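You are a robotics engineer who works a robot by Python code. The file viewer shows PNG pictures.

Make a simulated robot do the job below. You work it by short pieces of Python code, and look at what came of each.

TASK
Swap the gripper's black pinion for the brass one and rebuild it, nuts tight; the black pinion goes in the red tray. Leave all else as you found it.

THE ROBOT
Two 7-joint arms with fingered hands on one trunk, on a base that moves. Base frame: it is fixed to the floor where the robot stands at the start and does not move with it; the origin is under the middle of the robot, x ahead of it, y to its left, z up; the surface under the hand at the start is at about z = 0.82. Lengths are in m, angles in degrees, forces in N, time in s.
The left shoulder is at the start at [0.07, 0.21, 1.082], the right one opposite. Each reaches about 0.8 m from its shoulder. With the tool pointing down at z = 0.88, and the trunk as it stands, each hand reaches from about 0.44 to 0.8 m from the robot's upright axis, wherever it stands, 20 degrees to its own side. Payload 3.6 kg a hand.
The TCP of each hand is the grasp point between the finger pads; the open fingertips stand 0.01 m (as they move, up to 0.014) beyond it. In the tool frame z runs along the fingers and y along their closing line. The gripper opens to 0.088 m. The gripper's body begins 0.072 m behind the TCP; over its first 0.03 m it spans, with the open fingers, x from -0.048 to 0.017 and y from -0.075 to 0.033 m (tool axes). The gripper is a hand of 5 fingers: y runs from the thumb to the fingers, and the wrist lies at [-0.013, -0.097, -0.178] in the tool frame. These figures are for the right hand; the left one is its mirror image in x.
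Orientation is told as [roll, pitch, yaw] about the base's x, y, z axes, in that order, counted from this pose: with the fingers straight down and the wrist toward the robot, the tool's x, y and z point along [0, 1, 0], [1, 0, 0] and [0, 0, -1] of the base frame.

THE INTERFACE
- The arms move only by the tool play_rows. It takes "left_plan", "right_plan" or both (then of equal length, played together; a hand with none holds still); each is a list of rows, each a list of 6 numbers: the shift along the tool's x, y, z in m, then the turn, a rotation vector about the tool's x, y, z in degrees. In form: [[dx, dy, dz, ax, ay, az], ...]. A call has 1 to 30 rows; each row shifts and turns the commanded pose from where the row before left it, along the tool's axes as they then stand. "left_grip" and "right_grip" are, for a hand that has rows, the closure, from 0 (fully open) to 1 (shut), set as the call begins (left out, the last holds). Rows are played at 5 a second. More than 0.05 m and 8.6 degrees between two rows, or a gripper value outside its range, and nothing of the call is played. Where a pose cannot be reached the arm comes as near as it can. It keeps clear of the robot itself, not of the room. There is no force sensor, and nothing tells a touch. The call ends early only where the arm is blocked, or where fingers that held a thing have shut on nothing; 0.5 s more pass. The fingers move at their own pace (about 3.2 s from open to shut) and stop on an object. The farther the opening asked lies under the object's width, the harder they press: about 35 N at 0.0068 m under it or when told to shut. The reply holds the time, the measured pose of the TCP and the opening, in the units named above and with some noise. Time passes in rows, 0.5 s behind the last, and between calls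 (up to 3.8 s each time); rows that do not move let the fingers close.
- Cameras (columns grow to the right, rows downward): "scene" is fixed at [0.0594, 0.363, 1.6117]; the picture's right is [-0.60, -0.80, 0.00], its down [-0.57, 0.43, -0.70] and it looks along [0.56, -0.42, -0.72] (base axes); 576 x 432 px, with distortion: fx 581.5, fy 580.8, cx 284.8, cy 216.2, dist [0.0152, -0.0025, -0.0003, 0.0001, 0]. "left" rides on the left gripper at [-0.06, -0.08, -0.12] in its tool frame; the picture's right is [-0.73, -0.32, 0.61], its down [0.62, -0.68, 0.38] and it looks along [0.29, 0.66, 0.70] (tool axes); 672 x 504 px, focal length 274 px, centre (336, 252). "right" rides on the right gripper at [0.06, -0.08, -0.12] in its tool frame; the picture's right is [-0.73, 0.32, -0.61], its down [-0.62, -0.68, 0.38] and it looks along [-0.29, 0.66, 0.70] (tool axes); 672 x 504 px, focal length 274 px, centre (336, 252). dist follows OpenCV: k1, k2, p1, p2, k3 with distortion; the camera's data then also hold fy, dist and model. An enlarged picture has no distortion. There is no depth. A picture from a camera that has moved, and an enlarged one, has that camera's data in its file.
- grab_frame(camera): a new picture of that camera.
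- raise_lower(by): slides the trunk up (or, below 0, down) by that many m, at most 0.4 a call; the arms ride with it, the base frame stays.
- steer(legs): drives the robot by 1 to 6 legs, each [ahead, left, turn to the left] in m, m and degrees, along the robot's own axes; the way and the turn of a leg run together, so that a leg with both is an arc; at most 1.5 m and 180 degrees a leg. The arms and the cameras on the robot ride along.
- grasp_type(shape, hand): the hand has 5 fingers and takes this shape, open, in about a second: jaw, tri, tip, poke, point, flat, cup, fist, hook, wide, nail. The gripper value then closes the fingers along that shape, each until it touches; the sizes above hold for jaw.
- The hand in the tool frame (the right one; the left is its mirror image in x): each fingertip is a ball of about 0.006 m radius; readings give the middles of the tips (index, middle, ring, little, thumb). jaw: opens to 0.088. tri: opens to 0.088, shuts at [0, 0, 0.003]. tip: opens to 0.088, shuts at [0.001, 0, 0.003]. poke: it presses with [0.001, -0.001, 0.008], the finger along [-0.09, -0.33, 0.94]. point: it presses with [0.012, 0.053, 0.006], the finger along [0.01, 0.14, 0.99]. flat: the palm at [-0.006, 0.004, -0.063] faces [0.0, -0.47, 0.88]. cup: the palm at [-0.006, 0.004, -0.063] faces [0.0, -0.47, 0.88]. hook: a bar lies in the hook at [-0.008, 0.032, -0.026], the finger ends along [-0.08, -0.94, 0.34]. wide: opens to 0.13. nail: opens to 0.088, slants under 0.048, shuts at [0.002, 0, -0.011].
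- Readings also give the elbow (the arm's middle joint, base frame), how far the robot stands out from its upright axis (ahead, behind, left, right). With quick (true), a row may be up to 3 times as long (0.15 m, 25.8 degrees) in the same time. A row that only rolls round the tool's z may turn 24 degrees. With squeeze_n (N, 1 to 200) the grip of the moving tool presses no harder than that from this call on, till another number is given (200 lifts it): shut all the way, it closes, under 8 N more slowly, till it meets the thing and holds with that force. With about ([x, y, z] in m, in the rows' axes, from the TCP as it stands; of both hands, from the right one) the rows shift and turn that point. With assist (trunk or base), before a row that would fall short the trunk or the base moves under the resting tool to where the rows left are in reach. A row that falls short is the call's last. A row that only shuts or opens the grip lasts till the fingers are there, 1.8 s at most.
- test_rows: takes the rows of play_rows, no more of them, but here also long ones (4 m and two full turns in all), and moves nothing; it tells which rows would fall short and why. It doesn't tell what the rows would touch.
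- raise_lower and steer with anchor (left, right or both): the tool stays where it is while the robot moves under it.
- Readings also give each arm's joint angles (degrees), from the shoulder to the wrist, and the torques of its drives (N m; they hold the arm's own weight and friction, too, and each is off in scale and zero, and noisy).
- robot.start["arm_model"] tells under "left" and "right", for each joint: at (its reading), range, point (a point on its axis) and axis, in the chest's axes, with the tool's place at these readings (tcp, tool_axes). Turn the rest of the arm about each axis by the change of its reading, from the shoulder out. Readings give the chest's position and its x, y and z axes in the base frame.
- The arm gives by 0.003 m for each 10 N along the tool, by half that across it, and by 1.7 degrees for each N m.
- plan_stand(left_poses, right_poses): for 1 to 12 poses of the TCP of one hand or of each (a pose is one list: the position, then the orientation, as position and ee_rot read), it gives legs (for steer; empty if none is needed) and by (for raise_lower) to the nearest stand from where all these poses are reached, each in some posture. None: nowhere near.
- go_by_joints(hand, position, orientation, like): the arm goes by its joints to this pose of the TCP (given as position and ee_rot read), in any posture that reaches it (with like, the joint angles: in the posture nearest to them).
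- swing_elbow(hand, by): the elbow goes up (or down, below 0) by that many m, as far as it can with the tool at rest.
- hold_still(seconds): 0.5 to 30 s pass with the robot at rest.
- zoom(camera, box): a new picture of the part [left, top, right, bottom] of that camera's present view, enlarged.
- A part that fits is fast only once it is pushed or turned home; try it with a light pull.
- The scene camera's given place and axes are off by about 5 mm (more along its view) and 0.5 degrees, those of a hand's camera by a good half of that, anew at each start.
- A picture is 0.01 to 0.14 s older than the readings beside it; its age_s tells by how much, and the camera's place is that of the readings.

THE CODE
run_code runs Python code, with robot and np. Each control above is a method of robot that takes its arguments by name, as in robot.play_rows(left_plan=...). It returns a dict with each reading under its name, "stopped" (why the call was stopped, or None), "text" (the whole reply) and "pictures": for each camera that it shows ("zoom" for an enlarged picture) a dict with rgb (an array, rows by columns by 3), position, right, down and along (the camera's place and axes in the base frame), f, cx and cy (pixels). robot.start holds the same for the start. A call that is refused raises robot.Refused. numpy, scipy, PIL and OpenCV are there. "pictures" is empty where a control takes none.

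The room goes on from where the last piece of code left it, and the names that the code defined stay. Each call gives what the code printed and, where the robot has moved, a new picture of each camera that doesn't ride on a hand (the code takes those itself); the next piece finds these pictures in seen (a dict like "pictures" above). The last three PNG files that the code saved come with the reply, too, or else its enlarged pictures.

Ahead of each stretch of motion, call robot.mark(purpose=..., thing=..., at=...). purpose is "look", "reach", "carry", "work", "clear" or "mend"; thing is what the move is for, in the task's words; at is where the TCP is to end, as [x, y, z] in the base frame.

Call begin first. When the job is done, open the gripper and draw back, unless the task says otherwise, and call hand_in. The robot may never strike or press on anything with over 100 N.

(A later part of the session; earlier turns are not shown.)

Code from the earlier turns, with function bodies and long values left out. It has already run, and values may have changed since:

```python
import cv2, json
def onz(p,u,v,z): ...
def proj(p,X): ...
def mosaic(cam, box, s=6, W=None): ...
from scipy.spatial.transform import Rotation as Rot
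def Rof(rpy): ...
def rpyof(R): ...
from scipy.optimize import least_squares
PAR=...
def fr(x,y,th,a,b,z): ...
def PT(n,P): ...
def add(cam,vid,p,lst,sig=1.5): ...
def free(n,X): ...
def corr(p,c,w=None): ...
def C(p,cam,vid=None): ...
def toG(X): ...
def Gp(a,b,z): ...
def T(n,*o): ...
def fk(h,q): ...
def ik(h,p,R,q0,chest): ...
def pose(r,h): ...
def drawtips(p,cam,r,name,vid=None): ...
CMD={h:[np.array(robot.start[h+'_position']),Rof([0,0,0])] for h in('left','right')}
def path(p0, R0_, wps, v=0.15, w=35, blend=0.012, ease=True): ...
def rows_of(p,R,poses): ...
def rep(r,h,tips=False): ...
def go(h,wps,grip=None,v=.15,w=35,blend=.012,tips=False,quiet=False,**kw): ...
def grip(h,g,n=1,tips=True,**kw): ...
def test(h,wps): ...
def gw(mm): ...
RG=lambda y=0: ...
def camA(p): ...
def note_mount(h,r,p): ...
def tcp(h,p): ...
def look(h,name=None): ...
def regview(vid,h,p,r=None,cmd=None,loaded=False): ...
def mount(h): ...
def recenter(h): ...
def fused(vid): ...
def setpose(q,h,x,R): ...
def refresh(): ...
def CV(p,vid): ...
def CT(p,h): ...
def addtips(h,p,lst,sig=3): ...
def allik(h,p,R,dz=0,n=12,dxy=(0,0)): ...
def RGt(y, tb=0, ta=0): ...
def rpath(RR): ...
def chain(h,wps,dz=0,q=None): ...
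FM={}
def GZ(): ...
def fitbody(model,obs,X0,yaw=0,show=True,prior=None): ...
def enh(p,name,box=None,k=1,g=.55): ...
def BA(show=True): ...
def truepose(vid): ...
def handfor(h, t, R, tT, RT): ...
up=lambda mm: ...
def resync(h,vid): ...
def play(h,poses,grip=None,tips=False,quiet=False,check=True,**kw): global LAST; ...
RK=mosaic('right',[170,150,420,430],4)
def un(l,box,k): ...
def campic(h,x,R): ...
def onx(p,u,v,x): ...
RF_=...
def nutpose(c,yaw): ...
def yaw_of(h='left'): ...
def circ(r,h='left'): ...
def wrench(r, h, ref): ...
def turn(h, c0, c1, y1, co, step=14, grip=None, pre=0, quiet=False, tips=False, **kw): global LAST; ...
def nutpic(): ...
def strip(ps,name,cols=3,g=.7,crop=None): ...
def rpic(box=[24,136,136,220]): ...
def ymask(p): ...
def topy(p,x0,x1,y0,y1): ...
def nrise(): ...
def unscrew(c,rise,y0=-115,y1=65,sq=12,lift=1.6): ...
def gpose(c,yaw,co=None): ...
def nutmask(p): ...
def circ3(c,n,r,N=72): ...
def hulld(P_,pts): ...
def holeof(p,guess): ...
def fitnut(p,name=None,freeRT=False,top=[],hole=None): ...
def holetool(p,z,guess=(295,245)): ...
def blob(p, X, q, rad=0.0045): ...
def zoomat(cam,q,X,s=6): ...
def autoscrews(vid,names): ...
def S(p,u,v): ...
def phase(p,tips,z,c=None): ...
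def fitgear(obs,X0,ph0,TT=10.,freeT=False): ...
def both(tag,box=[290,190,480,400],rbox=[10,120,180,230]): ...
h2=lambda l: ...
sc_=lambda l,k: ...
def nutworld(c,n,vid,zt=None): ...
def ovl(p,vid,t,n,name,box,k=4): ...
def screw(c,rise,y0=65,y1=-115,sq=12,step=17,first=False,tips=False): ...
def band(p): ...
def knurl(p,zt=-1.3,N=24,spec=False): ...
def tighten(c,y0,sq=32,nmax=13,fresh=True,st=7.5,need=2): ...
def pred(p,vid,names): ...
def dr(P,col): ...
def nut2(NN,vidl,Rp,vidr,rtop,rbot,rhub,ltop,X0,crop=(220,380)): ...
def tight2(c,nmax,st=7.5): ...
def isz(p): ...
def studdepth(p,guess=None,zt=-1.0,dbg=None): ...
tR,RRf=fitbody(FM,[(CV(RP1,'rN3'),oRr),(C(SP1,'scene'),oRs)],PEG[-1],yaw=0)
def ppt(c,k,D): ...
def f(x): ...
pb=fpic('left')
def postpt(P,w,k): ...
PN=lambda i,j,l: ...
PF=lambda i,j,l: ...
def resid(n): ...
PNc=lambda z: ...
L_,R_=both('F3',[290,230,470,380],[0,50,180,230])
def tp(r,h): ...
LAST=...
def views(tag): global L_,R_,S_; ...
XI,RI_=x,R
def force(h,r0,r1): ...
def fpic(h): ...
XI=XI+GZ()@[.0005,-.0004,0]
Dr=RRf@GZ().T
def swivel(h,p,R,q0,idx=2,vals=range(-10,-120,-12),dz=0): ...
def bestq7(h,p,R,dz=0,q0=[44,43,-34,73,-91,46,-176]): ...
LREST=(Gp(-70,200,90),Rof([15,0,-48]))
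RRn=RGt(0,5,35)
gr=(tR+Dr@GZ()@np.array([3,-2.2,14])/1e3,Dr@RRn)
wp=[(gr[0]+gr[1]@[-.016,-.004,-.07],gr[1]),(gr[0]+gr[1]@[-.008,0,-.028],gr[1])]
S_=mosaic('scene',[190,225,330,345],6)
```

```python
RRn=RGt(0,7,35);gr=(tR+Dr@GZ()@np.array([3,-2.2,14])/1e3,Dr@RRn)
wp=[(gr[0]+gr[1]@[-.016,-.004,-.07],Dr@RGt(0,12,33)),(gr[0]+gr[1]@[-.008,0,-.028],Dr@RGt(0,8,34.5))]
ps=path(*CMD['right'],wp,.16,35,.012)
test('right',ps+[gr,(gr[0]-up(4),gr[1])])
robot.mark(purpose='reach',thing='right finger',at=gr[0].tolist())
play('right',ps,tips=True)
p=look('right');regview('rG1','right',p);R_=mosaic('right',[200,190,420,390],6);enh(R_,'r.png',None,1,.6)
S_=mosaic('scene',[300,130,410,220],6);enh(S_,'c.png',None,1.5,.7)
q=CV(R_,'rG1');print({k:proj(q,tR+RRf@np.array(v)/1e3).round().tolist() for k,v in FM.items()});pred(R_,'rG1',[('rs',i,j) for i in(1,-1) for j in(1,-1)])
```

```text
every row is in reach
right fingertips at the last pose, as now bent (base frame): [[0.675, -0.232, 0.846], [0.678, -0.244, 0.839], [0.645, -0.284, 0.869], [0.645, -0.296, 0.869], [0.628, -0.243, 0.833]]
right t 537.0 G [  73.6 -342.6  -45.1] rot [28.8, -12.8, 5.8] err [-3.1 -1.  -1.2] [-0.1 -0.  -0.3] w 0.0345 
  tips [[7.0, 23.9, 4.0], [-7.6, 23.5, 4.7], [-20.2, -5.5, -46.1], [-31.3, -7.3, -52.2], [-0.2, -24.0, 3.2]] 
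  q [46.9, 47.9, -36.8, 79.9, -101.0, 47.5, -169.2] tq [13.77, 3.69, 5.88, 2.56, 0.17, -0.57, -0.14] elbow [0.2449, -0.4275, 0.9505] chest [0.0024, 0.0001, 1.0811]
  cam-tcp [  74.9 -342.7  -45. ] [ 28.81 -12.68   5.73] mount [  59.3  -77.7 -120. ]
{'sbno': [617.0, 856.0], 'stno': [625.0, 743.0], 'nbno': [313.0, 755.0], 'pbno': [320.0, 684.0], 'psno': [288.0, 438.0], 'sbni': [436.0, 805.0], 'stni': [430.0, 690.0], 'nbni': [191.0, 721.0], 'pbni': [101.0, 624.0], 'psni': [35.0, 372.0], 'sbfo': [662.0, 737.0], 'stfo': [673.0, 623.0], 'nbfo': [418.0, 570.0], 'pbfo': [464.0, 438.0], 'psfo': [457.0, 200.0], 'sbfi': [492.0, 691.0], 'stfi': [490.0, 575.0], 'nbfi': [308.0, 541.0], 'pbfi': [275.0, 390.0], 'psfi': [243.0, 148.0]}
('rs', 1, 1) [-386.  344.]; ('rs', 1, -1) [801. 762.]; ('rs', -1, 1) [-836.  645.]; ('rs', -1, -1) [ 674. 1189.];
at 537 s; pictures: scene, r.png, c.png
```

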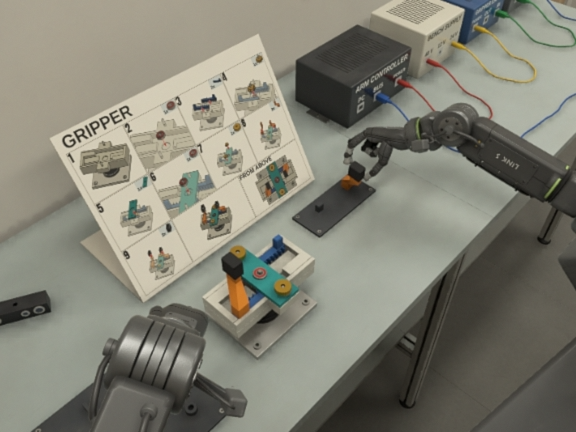

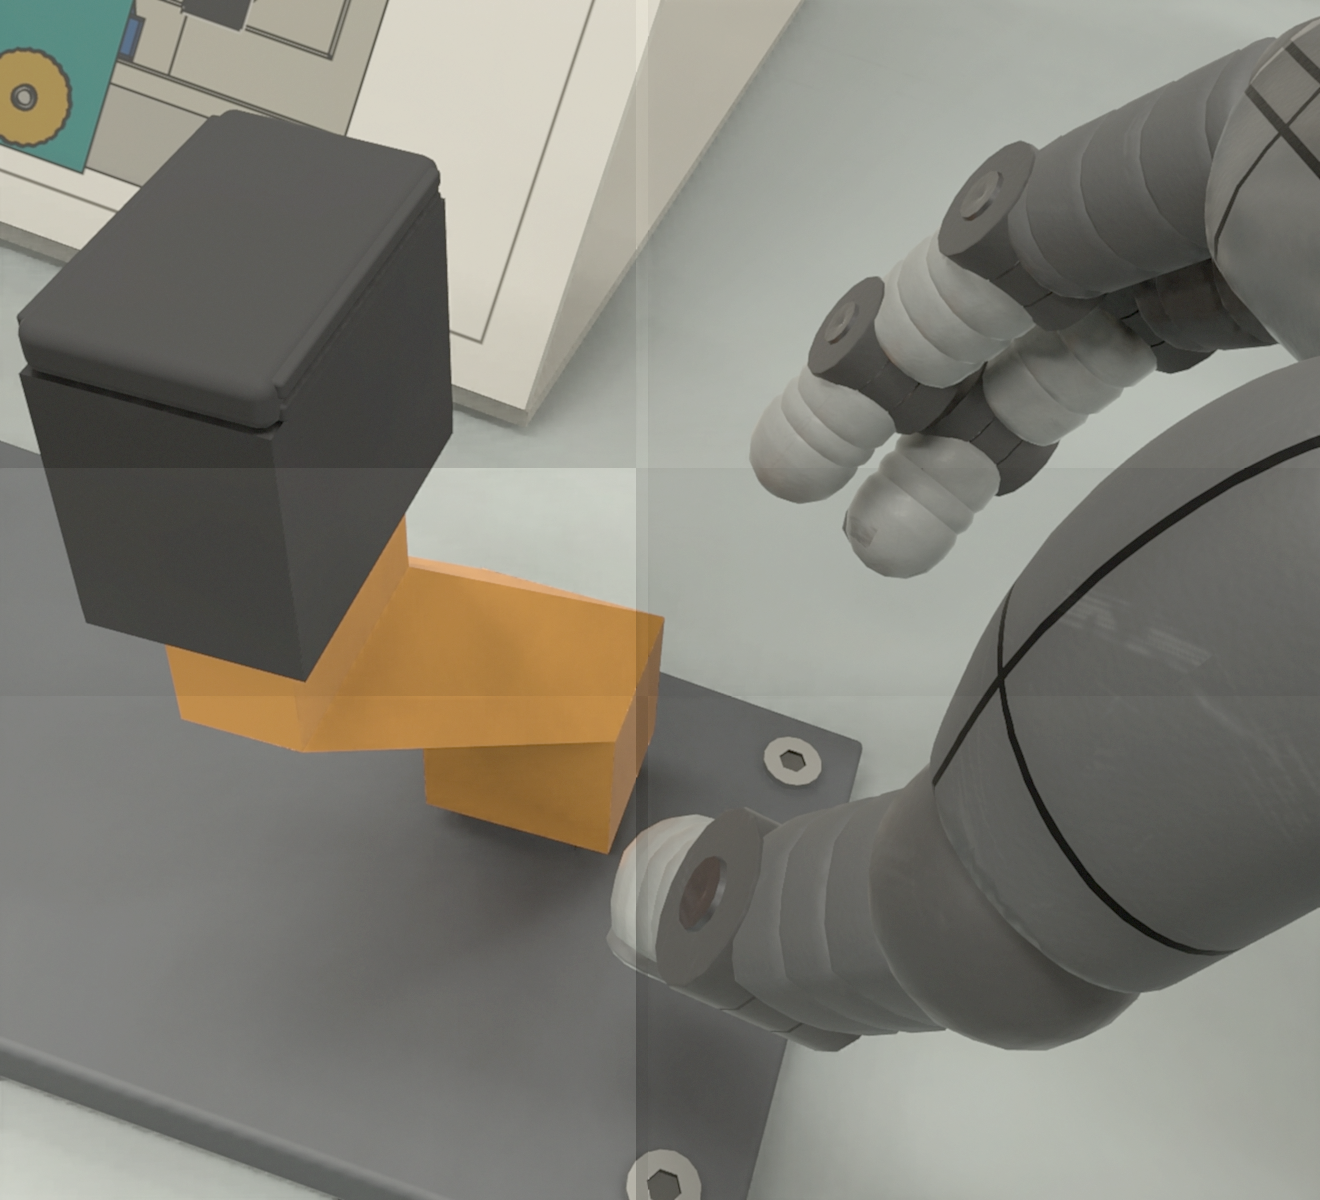

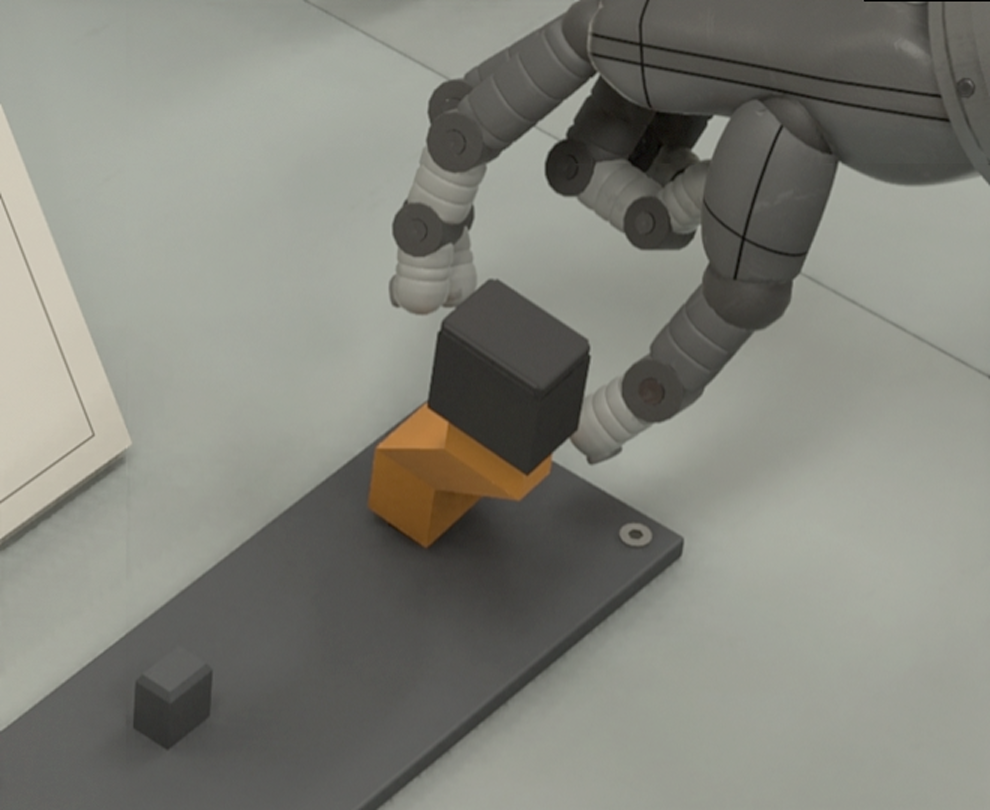

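```python
add('right','rG1',R_,[(('fR',k,0),u,v) for k,u,v in[('sbno',608,853),('stno',615,741),('nbno',302,751),('pbno',305,681),('psno',272,435),('sbni',427,804),('nbni',181,718),('pbni',87,622),('psni',20,373),('stfo',664,618),('nbfo',409,566),('pbfo',453,433)]]+[(('rs',1,-1),792,761),(('rs',-1,-1),663,1186)])
BA(False);resid(14);xt,Rt=truepose('rG1');off=xt-CMD['right'][0];print('true-cmd',(GZ().T@off*1000).round(1),rpyof(Rt).round(1))
assert np.linalg.norm(off)<.004
gr=(gr[0]-off,gr[1])
go('right',[(gr[0]+gr[1]@[-.004,0,-.008],gr[1]),gr],v=.04,blend=.003,tips=True)
def fpic(h): return robot.zoom(camera=h,box=[200,230,380,365])['pictures']['zoom']
def spic(box): return robot.zoom(camera='scene',box=box)['pictures']['zoom']
pa=fpic('right');sa=spic([305,135,401,207])
grip('right',1,1,squeeze_n=14)
pb=fpic('right');sb=spic([305,135,401,207]);strip([pa,pb,sa,sb],'s6.png',2,g=.6)
```

```text
[[0, 0], [1, -1], [-1, 1], [1, 0], [1, 0], [1, -2], [-2, 0], [1, -1], [0, -3], [0, 2], [-2, 1], [-1, 3], [0, -1], [0, 0]]
true-cmd [-1.  -1.4 -0.3] [ 28.8 -12.7   5.7]
right t 538.4 G [  81.3 -322.   -63.1] rot [29.4, -12.0, 6.2] err [-1.8 -2.2  0.5] [ 0.1 -0.1 -0.4] w 0.0345 
  tips [[7.0, 23.9, 4.0], [-7.6, 23.5, 4.7], [-20.2, -5.5, -46.1], [-31.3, -7.3, -52.2], [-0.2, -24.0, 3.2]] 
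  q [46.5, 45.1, -38.5, 78.7, -102.8, 46.0, -168.3] tq [12.78, 3.5, 5.56, 3.07, 0.11, -0.68, -0.11] elbow [0.251, -0.4165, 0.9365] chest [0.0026, 0.0003, 1.0811]
right t 540.5 G [  82.3 -321.   -63.2] rot [29.4, -12.0, 6.2] err [-0.8 -1.2  0.4] [ 0.1 -0.1 -0.4] w 0.0097 
  tips [[7.4, 7.6, 2.8], [-8.2, 7.8, 4.2], [-21.2, -5.3, -51.2], [-29.7, -7.7, -56.6], [-0.8, -16.1, 2.5]] 
  q [46.5, 45.0, -38.5, 78.7, -102.7, 46.0, -168.3] tq [13.81, 3.57, 5.86, 2.06, 0.0, -0.63, -0.1] elbow [0.2535, -0.4132, 0.9405] chest [0.0025, 0.0005, 1.0811]
Traceback (most recent call last):
  File "code160", line 10, in <module>
    pb=fpic('right');sb=spic([305,135,401,207]);strip([pa,pb,sa,sb],'s6.png',2,g=.6)
                                                ~~~~~^^^^^^^^^^^^^^^^^^^^^^^^^^^^^^^
  File "code61", line 24, in strip
    Image.fromarray(np.vstack([np.hstack(ims[i:i+cols]) for i in range(0,len(ims),cols)])).save(name)
                    ~~~~~~~~~^^^^^^^^^^^^^^^^^^^^^^^^^^^^^^^^^^^^^^^^^^^^^^^^^^^^^^^^^^^^
ValueError: all the input array dimensions except for the concatenation axis must match exactly, but along dimension 1, the array at index 0 has size 1344 and the array at index 1 has size 1152
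at 540 s; pictures: scene, 1410_zoom.png, 1412_zoom.png, 1413_zoom.png
```

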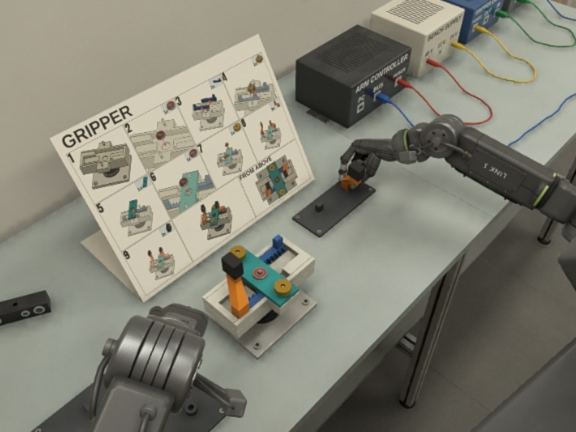

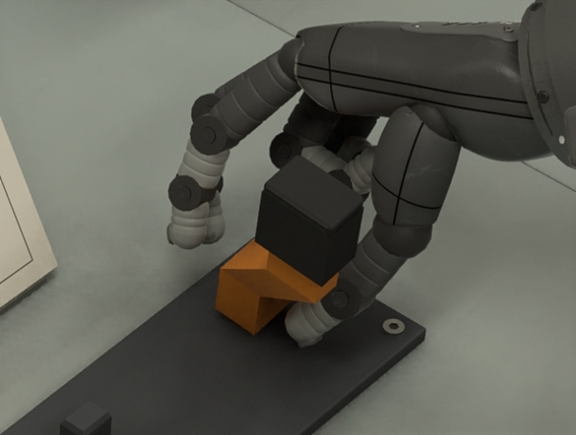

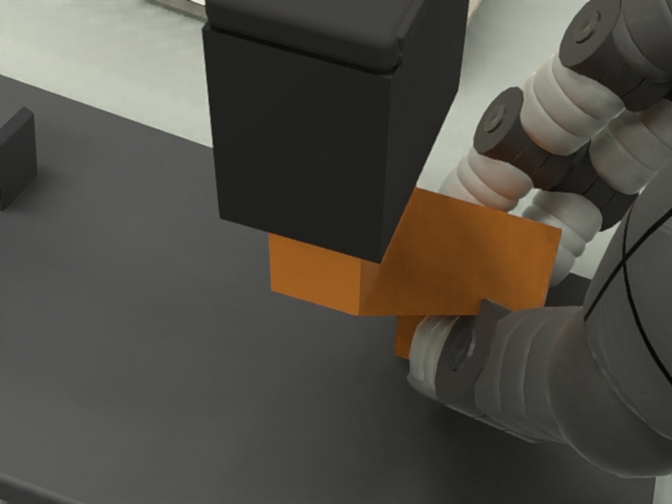

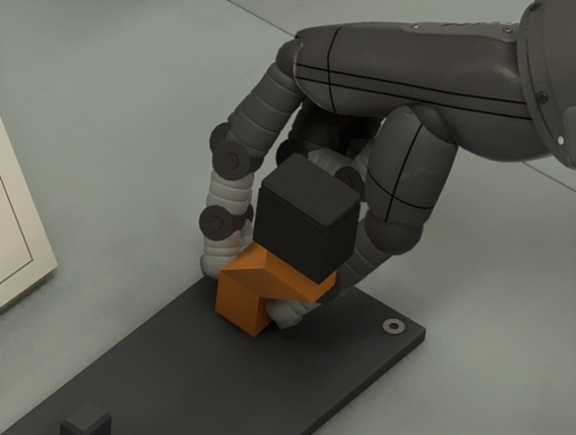

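```python
PFc=lambda z:Gp(PAR['pfa']*1e3,PAR['pfb']*1e3,z)
x,R=CMD['right'];Rc=RGt(0,3,35)
tg=(PFc(28)+GZ()@np.array([3.5,-2.2,14])/1e3,Rc)
robot.mark(purpose='carry',thing='right finger',at=(tg[0]-up(28)).tolist())
ax=(RRf[:,2]+np.array([0,0,1]))/2
ps=[(x+ax*d/1e3,R) for d in(2,5,10,16,23)]
ps+=path(*ps[-1],[(Gp(70,-285,15),RGt(0,10,32)),(Gp(42,-135,52),Rc),tg],.14,35,.012)
play('right',ps,tips=True)
def rviews(tag):
    global L_,R_,S_
    p=look('right');regview('r'+tag,'right',p);R_=mosaic('right',[150,170,400,420],6);enh(R_,'r.png',None,1,.6)
    L_=mosaic('left',[270,20,430,200],6);regview('l'+tag,'left',L_);enh(L_,'l.png',None,1,.6)
    S_=mosaic('scene',[225,170,335,280],6);enh(S_,'c.png',None,2,.7)
rviews('G2')
```

```text
right t 545.1 G [ 30.3 -66.8  41.8] rot [34.9, -2.3, 7.5] err [ 2.1 -0.4 -0.2] [-0.1  0.2 -0.2] w 0.009 
  tips [[7.3, 8.6, 3.4], [-7.2, 7.8, 3.5], [-19.9, -4.5, -55.1], [-31.1, -5.3, -59.0], [-0.8, -16.1, 2.5]] 
  q [60.0, 29.1, -49.8, 105.1, -126.3, 69.2, -116.0] tq [13.99, -0.37, 5.66, 1.97, -0.12, -0.69, -0.09] elbow [0.3191, -0.3418, 0.9562] chest [0.0023, 0.0003, 1.0808]
  cam-tcp [ 29.8 -67.6  40.7] [34.99 -2.28  7.49] mount [  57.8  -79.8 -119.8]
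at 545 s; pictures: scene, r.png, l.png, c.png
```

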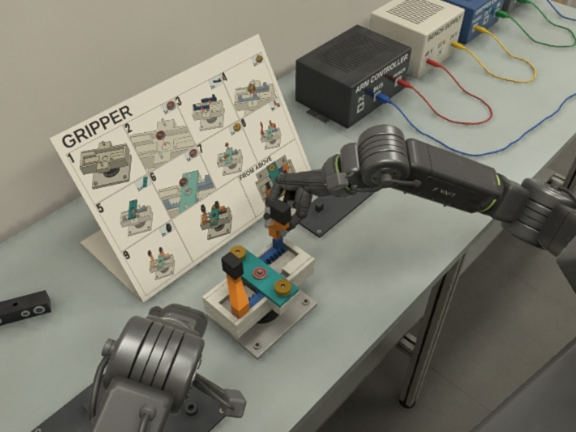

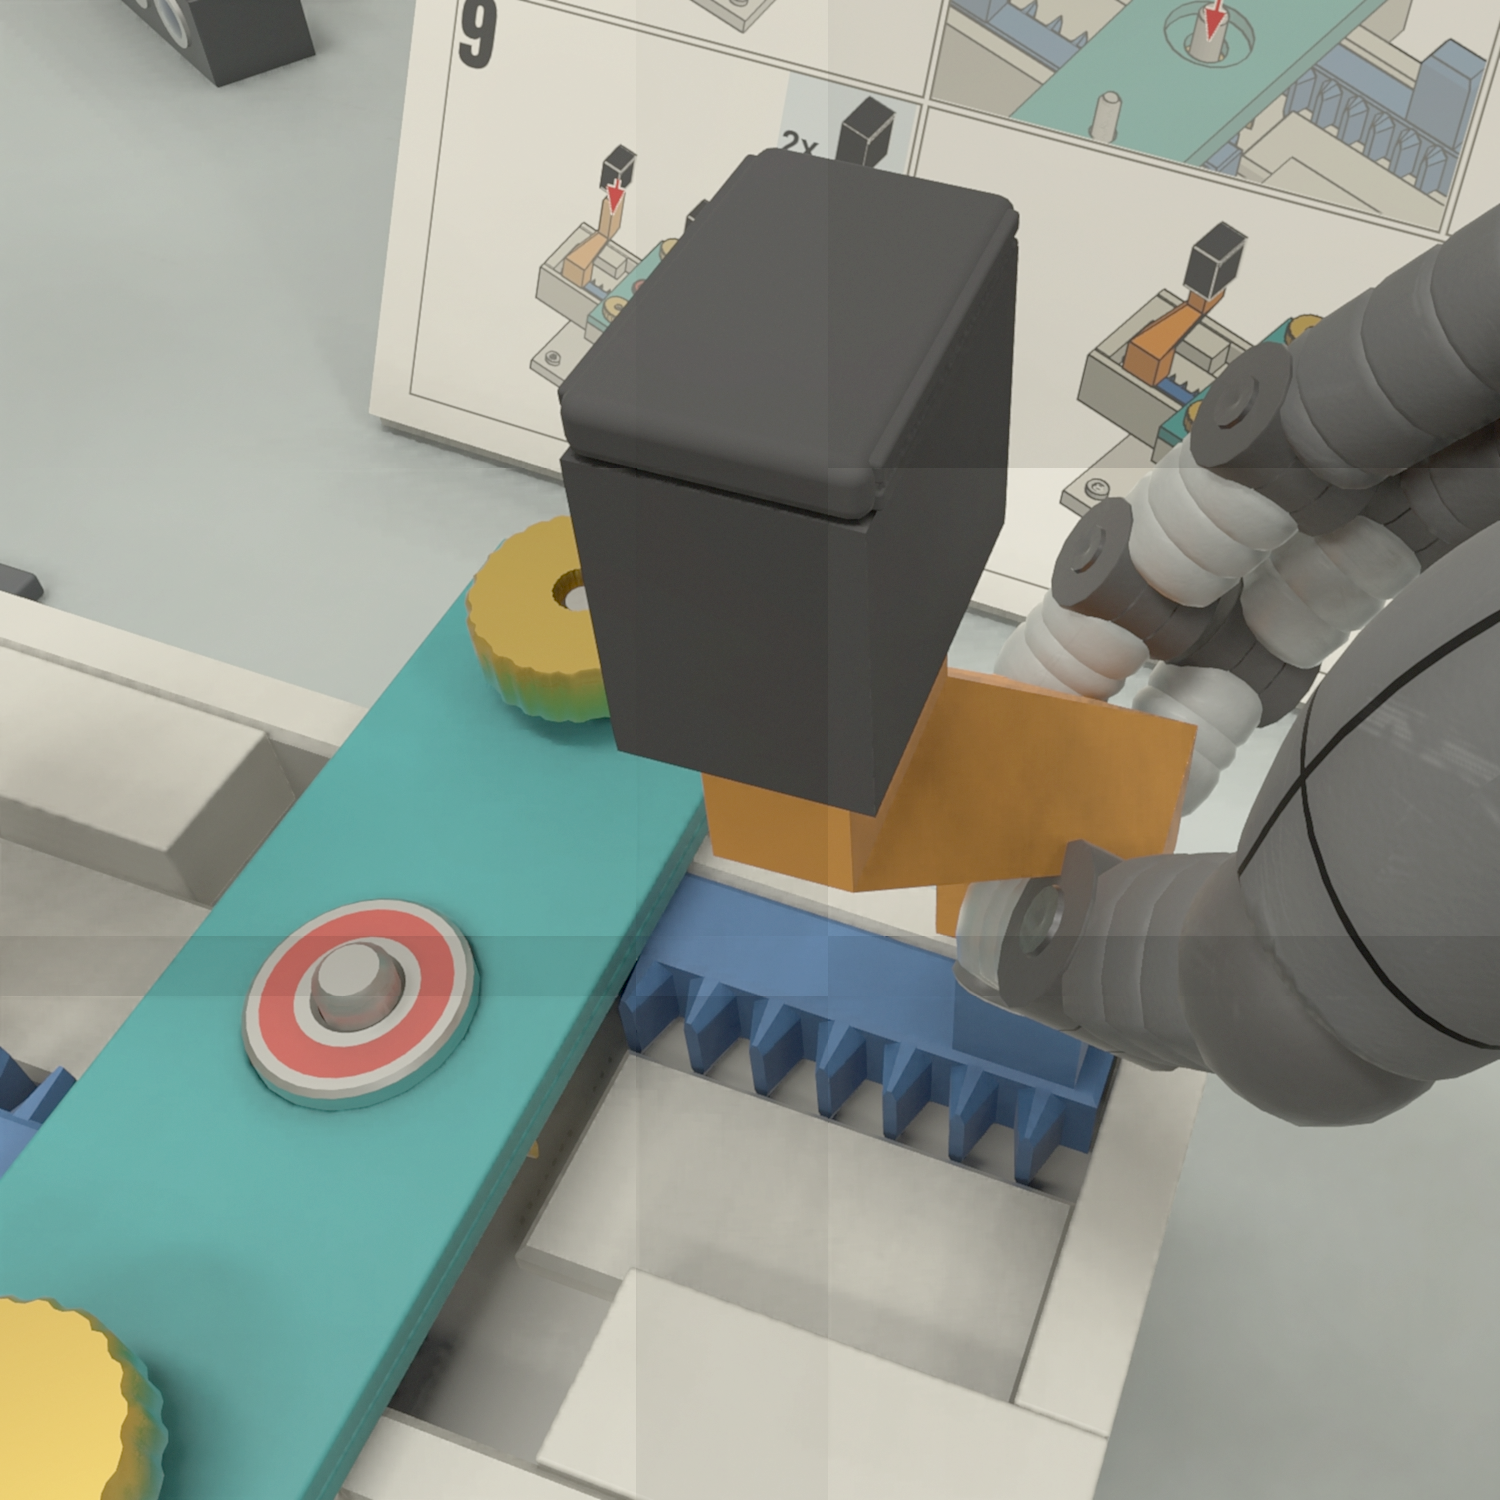

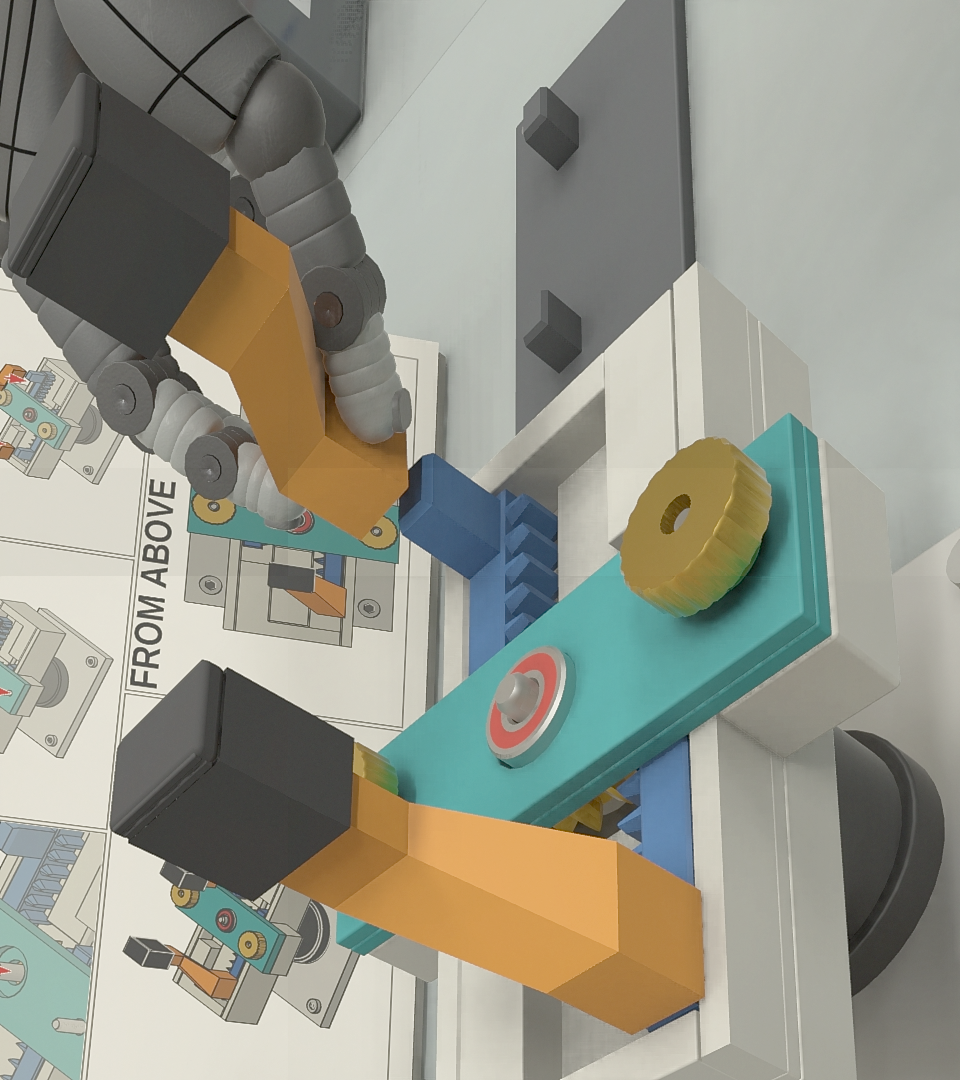

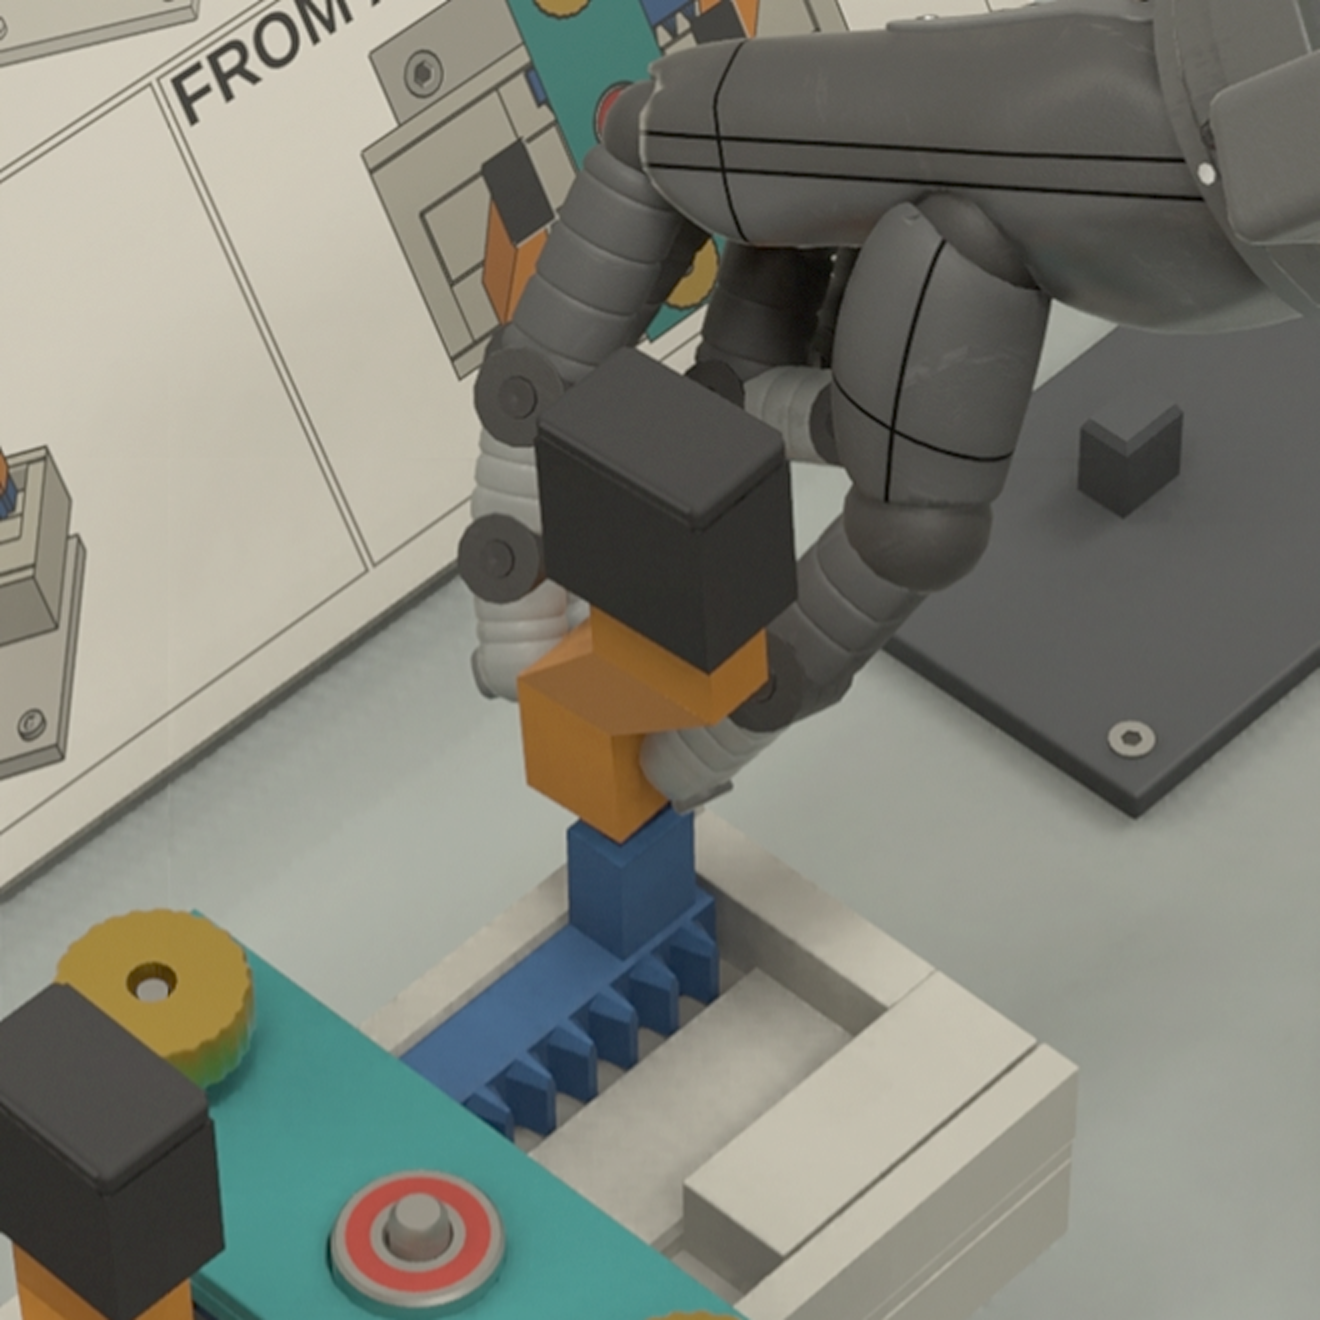

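```python
add('right','rG2',R_,[(PF(-1,1,'b'),953,1046),(PF(-1,-1,'b'),1075,1086),('sh2',348,969)])
add('left','lG2',L_,[(('body',-1,-1),698,262),(('body',-1,1),737,1044),('sh2',509,696),(PF(-1,-1,'s'),432,453),(PF(-1,1,'s'),434,502),(PF(1,1,'s'),405,534),(PF(-1,1,'b'),500,552),(PF(1,1,'b'),471,580),(PF(-1,-1,'b'),499,497)])
add('scene','s',S_,sc_([(PF(-1,1,'b'),622,958),(PF(-1,-1,'b'),695,902),(PF(1,1,'b'),571,922),(PF(1,1,'s'),568,832)],2))
BA(False);resid(16);print(toG(PFc(0)))
orr=[('pbni',617,750),('pbno',876,816),('pbfo',1005,522),('psni',560,457),('psno',866,529),('nbni',713,855),('nbno',855,892),('sbni',936,933),('stfo',1197,727)]
ol=[('sbfi',362,542),('sbni',408,489),('stfi',281,490),('stni',324,436),('nbfi',229,374),('nbni',290,286),('nbno',290,248),('pbfi',148,360),('pbni',229,243),('pbno',230,174),('psfi',22,281),('psni',95,160),('psno',101,84)]
os_=sc_([('sbfi',527,784),('sbni',620,843),('stfi',518,678),('stni',612,735),('nbfi',593,652),('nbni',711,726),('nbno',768,680),('pbfi',546,565),('pbni',707,673),('pbno',797,597),('psfi',535,434),('psni',700,531),('psno',788,457)],2)
t1,R1_=fitbody(FM,[(CV(R_,'rG2'),orr),(CV(L_,'lG2'),ol),(C(S_,'scene'),os_)],PFc(28),yaw=0)
fitbody(FM,[(CV(L_,'lG2'),ol),(C(S_,'scene'),os_)],PFc(28),yaw=0)
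xt,Rt=truepose('rG2');print('hand true',toG(xt),'cmd',toG(CMD['right'][0]))
print('tips in socket frame',((np.array(LAST['right_fingertips'])[[0,1,4]]@Rt.T+xt-t1)@R1_*1000).round(1).tolist())
```

```text
[[1, 0], [-1, 0], [1, 0], [1, -1], [-2, 1], [0, -4], [3, 0], [0, 4], [-1, 0], [1, 0], [-1, -1], [2, 3], [0, 2], [0, 1], [0, 1], [0, -1]]
[ 24.6 -64.4   0. ]
pose [ 26.7 -65.6  26.4] rot [-1.4  2.1  2.3] res [2, -2, 1, 0, -1, 3, 0, -2, 1, 0, -3, -1, -3, 0, 2, -4, 1, -1, 0, -3, 0, -2, 0, 2, 1, 1, 0, 1, 0, 5, 0, 0, 4, 0, -1, 0, -1, -2, 3, 3, 2, -5, -1, -2, 1, 0, 0, -1, 0, 0, -1, 0, 0, 2, 2, 2, 0, 1, 2, 7, 2, 2, 2, 1, 2, 3, 1, 3, 3, 1]
pose [ 26.7 -65.8  26.1] rot [-0.9  2.3  1.4] res [0, -3, 0, -1, 0, 2, 1, 1, -1, 2, -2, 7, -1, 1, 2, 0, -3, 2, -1, -1, 2, 2, 0, -4, -1, -1, 1, 0, -1, -1, 1, -1, -1, 0, 0, 0, 1, 0, 0, 0, 2, 5, 1, 0, 1, 0, 2, 0, 0, 1, 2, 0]
hand true [ 30.7 -67.2  41. ] cmd [ 28.2 -66.4  42. ]
tips in socket frame [[12.4, 5.1, 17.0], [11.4, -6.5, 8.2], [-12.3, -0.1, 11.0]]
at 545 s; pictures: none, as the robot has not moved
```

```python
Rm=Rot.from_rotvec(GZ()@[-1.2,2.2,1.9],degrees=True).as_matrix()@GZ()
h_=handfor('right',t1,Rm,PFc(21.8),GZ());go('right',[h_],v=.02,w=15,tips=True)
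def rviews(tag):
    global L_,R_,S_
    L_=mosaic('left',[270,20,430,200],6);enh(L_,'l.png',[0,60,720,760],2,.6)
    S_=mosaic('scene',[225,170,335,280],6);enh(S_,'c.png',None,2,.7)
rviews('G3')
```

```text
right t 546.0 G [ 26.3 -67.2  37.4] rot [36.3, -4.5, 5.3] err [ 0.8 -1.6  0. ] [-0.   0.1 -0.4] w 0.0094 
  tips [[6.5, 7.8, 3.6], [-7.2, 7.8, 3.5], [-19.9, -4.5, -55.1], [-31.1, -5.3, -59.0], [-0.8, -16.1, 2.5]] 
  q [57.6, 30.0, -49.7, 108.1, -130.7, 67.3, -112.6] tq [13.55, 0.13, 6.02, 1.74, -0.21, -0.7, -0.09] elbow [0.3149, -0.3432, 0.9475] chest [0.0022, 0.0003, 1.0808]
at 546 s; pictures: scene, l.png, c.png
```

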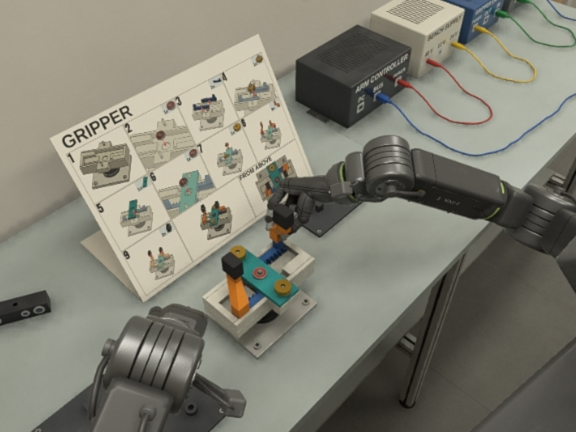

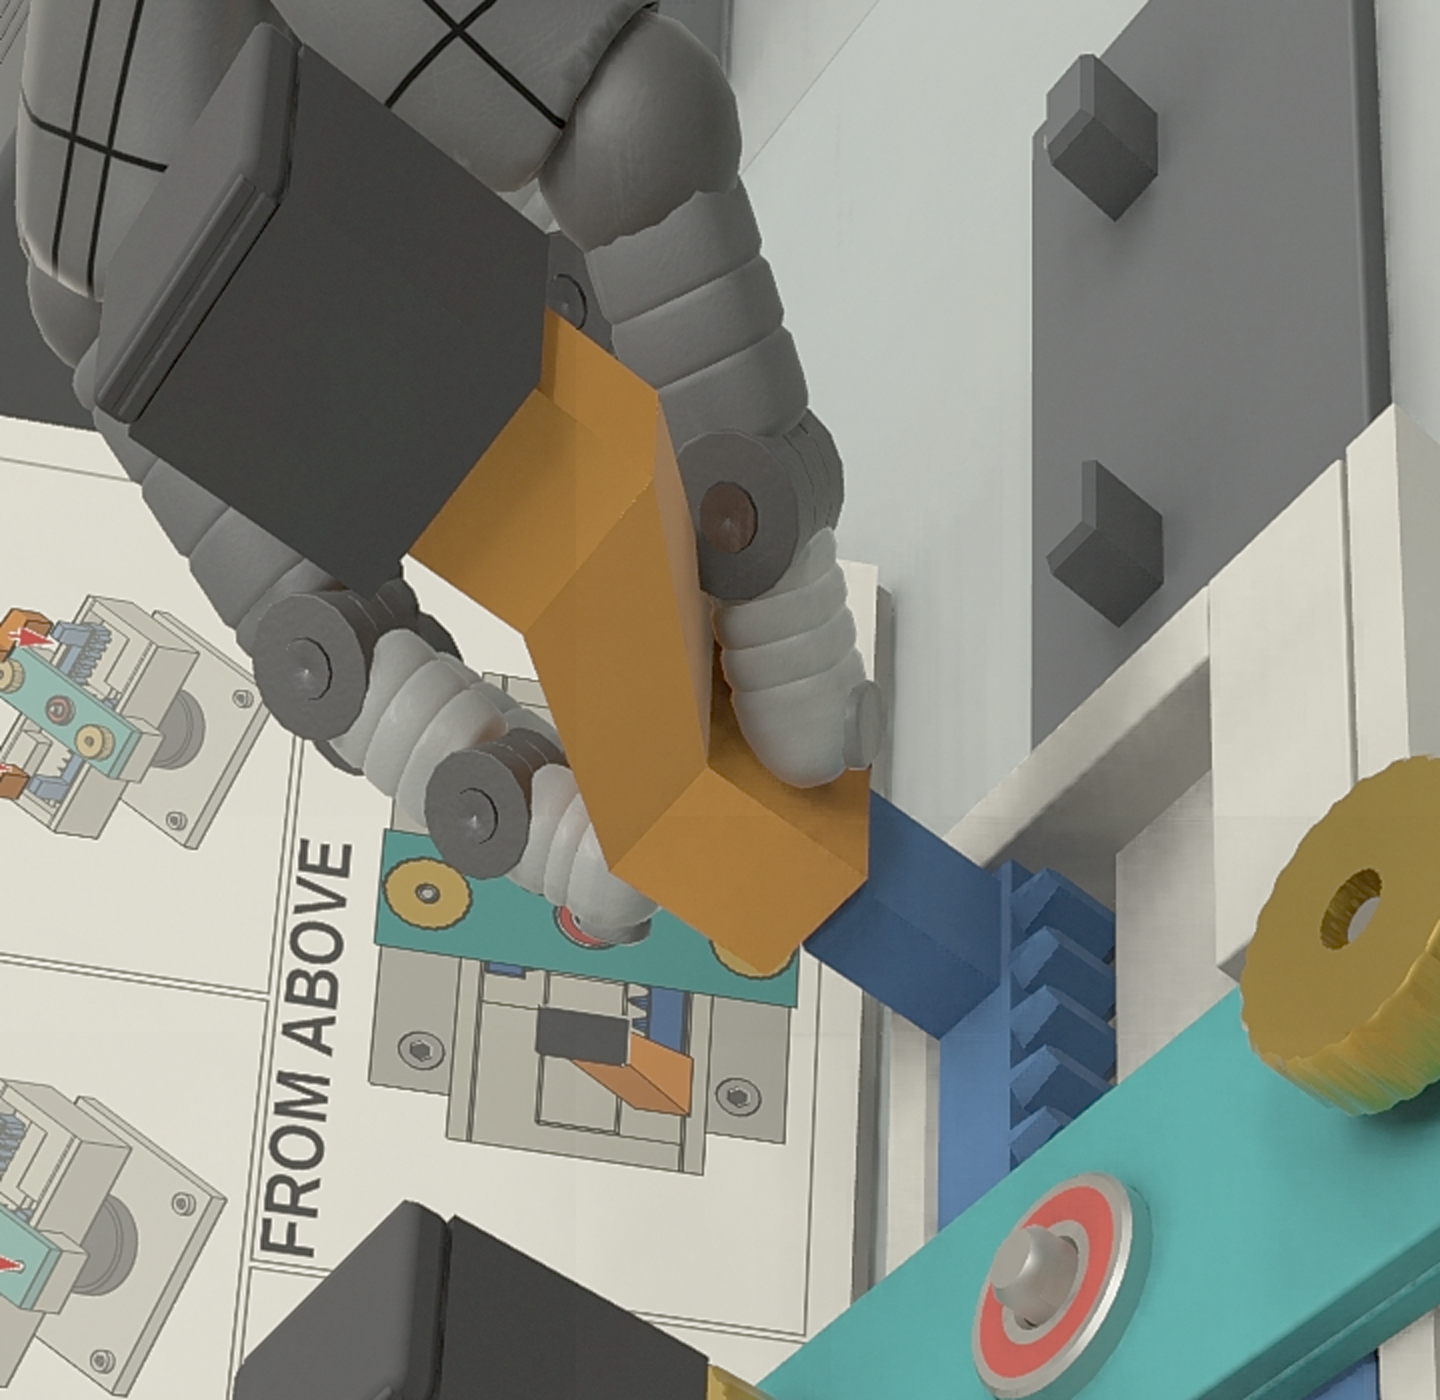

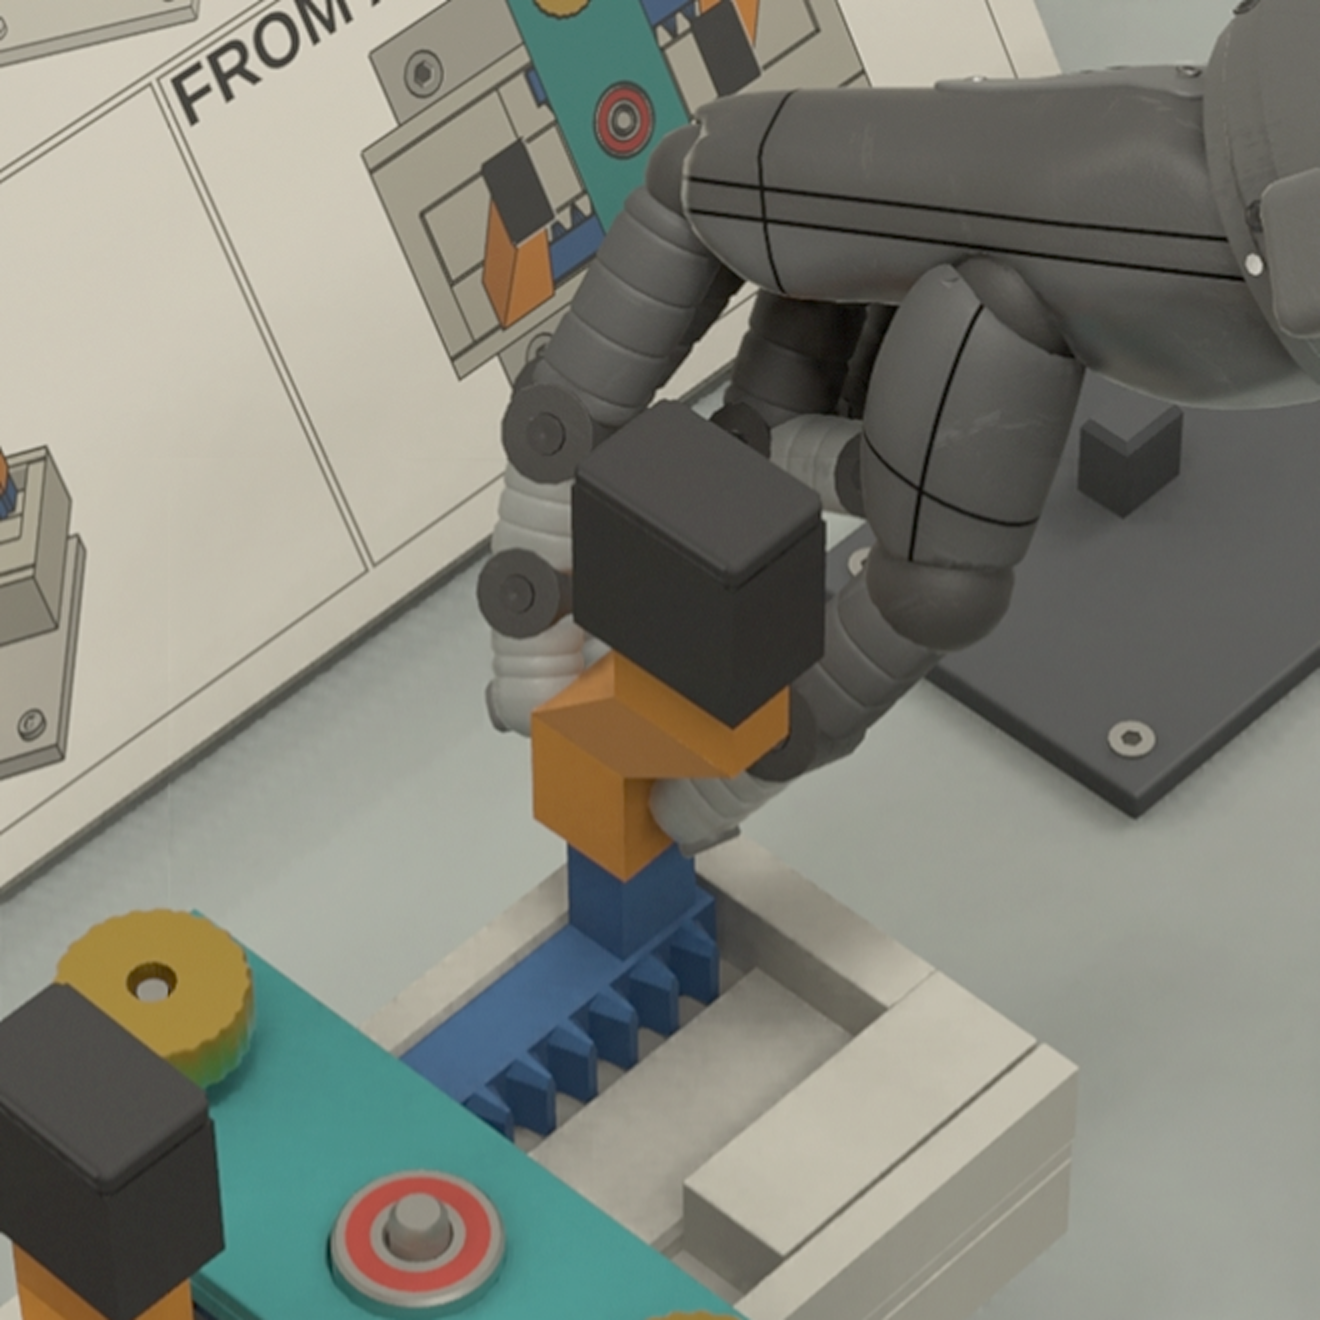

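```python
ol=un([('sbfi',769,976),('sbni',865,876),('stfi',612,872),('stni',708,766),('nbfi',524,636),('nbni',651,481),('nbno',657,392),('pbfi',371,601),('pbni',539,382),('pbno',549,237),('psfi',129,435),('psni',288,195),('psno',304,49)],[0,60],2)
os_=sc_([('sbfi',533,818),('sbni',624,881),('stfi',532,712),('stni',623,778),('nbfi',614,696),('nbni',731,777),('nbno',790,734),('pbfi',575,622),('pbni',731,729),('pbno',823,656),('psfi',573,487),('psni',733,587),('psno',826,520)],2)
t2,R2_=fitbody(FM,[(CV(L_,'lG2'),ol),(C(S_,'scene'),os_)],PFc(22),yaw=0)
e=PFc(toG(t2)[2])-t2;print(e*1e3)
assert np.linalg.norm(e)<.0012
XJ,RJ_=CMD['right'][0]+e*.8-up(toG(t2)[2]),CMD['right'][1]
play('right',[(XJ+up(z),RJ_) for z in(21,19.8,18.5,17,15,12.5,10,7.5)],tips=True);FREE1=LAST
rviews('G4')
```

```text
pose [ 24.3 -64.7  21.6] rot [-0.1 -0.   0.4] res [0, -1, 1, 1, 0, 0, 0, 1, 1, 2, 3, 0, 1, 1, 1, -1, 1, 0, 0, 0, 0, 0, 0, -2, -1, -3, 2, 0, 0, -1, 0, 0, 0, -1, -1, 1, -1, 1, -2, 0, 0, 0, 0, 0, 0, -1, -1, -2, -1, 2, -1, -1]
[0.20418041 0.28376003 0.04331904]
right t 548.0 G [ 26.6 -67.2  23.5] rot [36.3, -4.5, 5.3] err [ 0.9 -1.8  0.2] [-0.   0.1 -0.4] w 0.0084 
  tips [[8.5, 6.6, 1.9], [-6.0, 8.2, 4.0], [-19.9, -4.5, -55.1], [-31.1, -5.3, -59.0], [-0.9, -15.8, 1.9]] 
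  q [56.0, 30.4, -50.3, 108.1, -131.8, 65.7, -112.8] tq [12.93, 0.26, 5.52, 2.0, -0.22, -0.56, -0.09] elbow [0.3075, -0.3485, 0.9394] chest [0.0022, 0.0003, 1.0808]
at 548 s; pictures: scene, l.png, c.png
```

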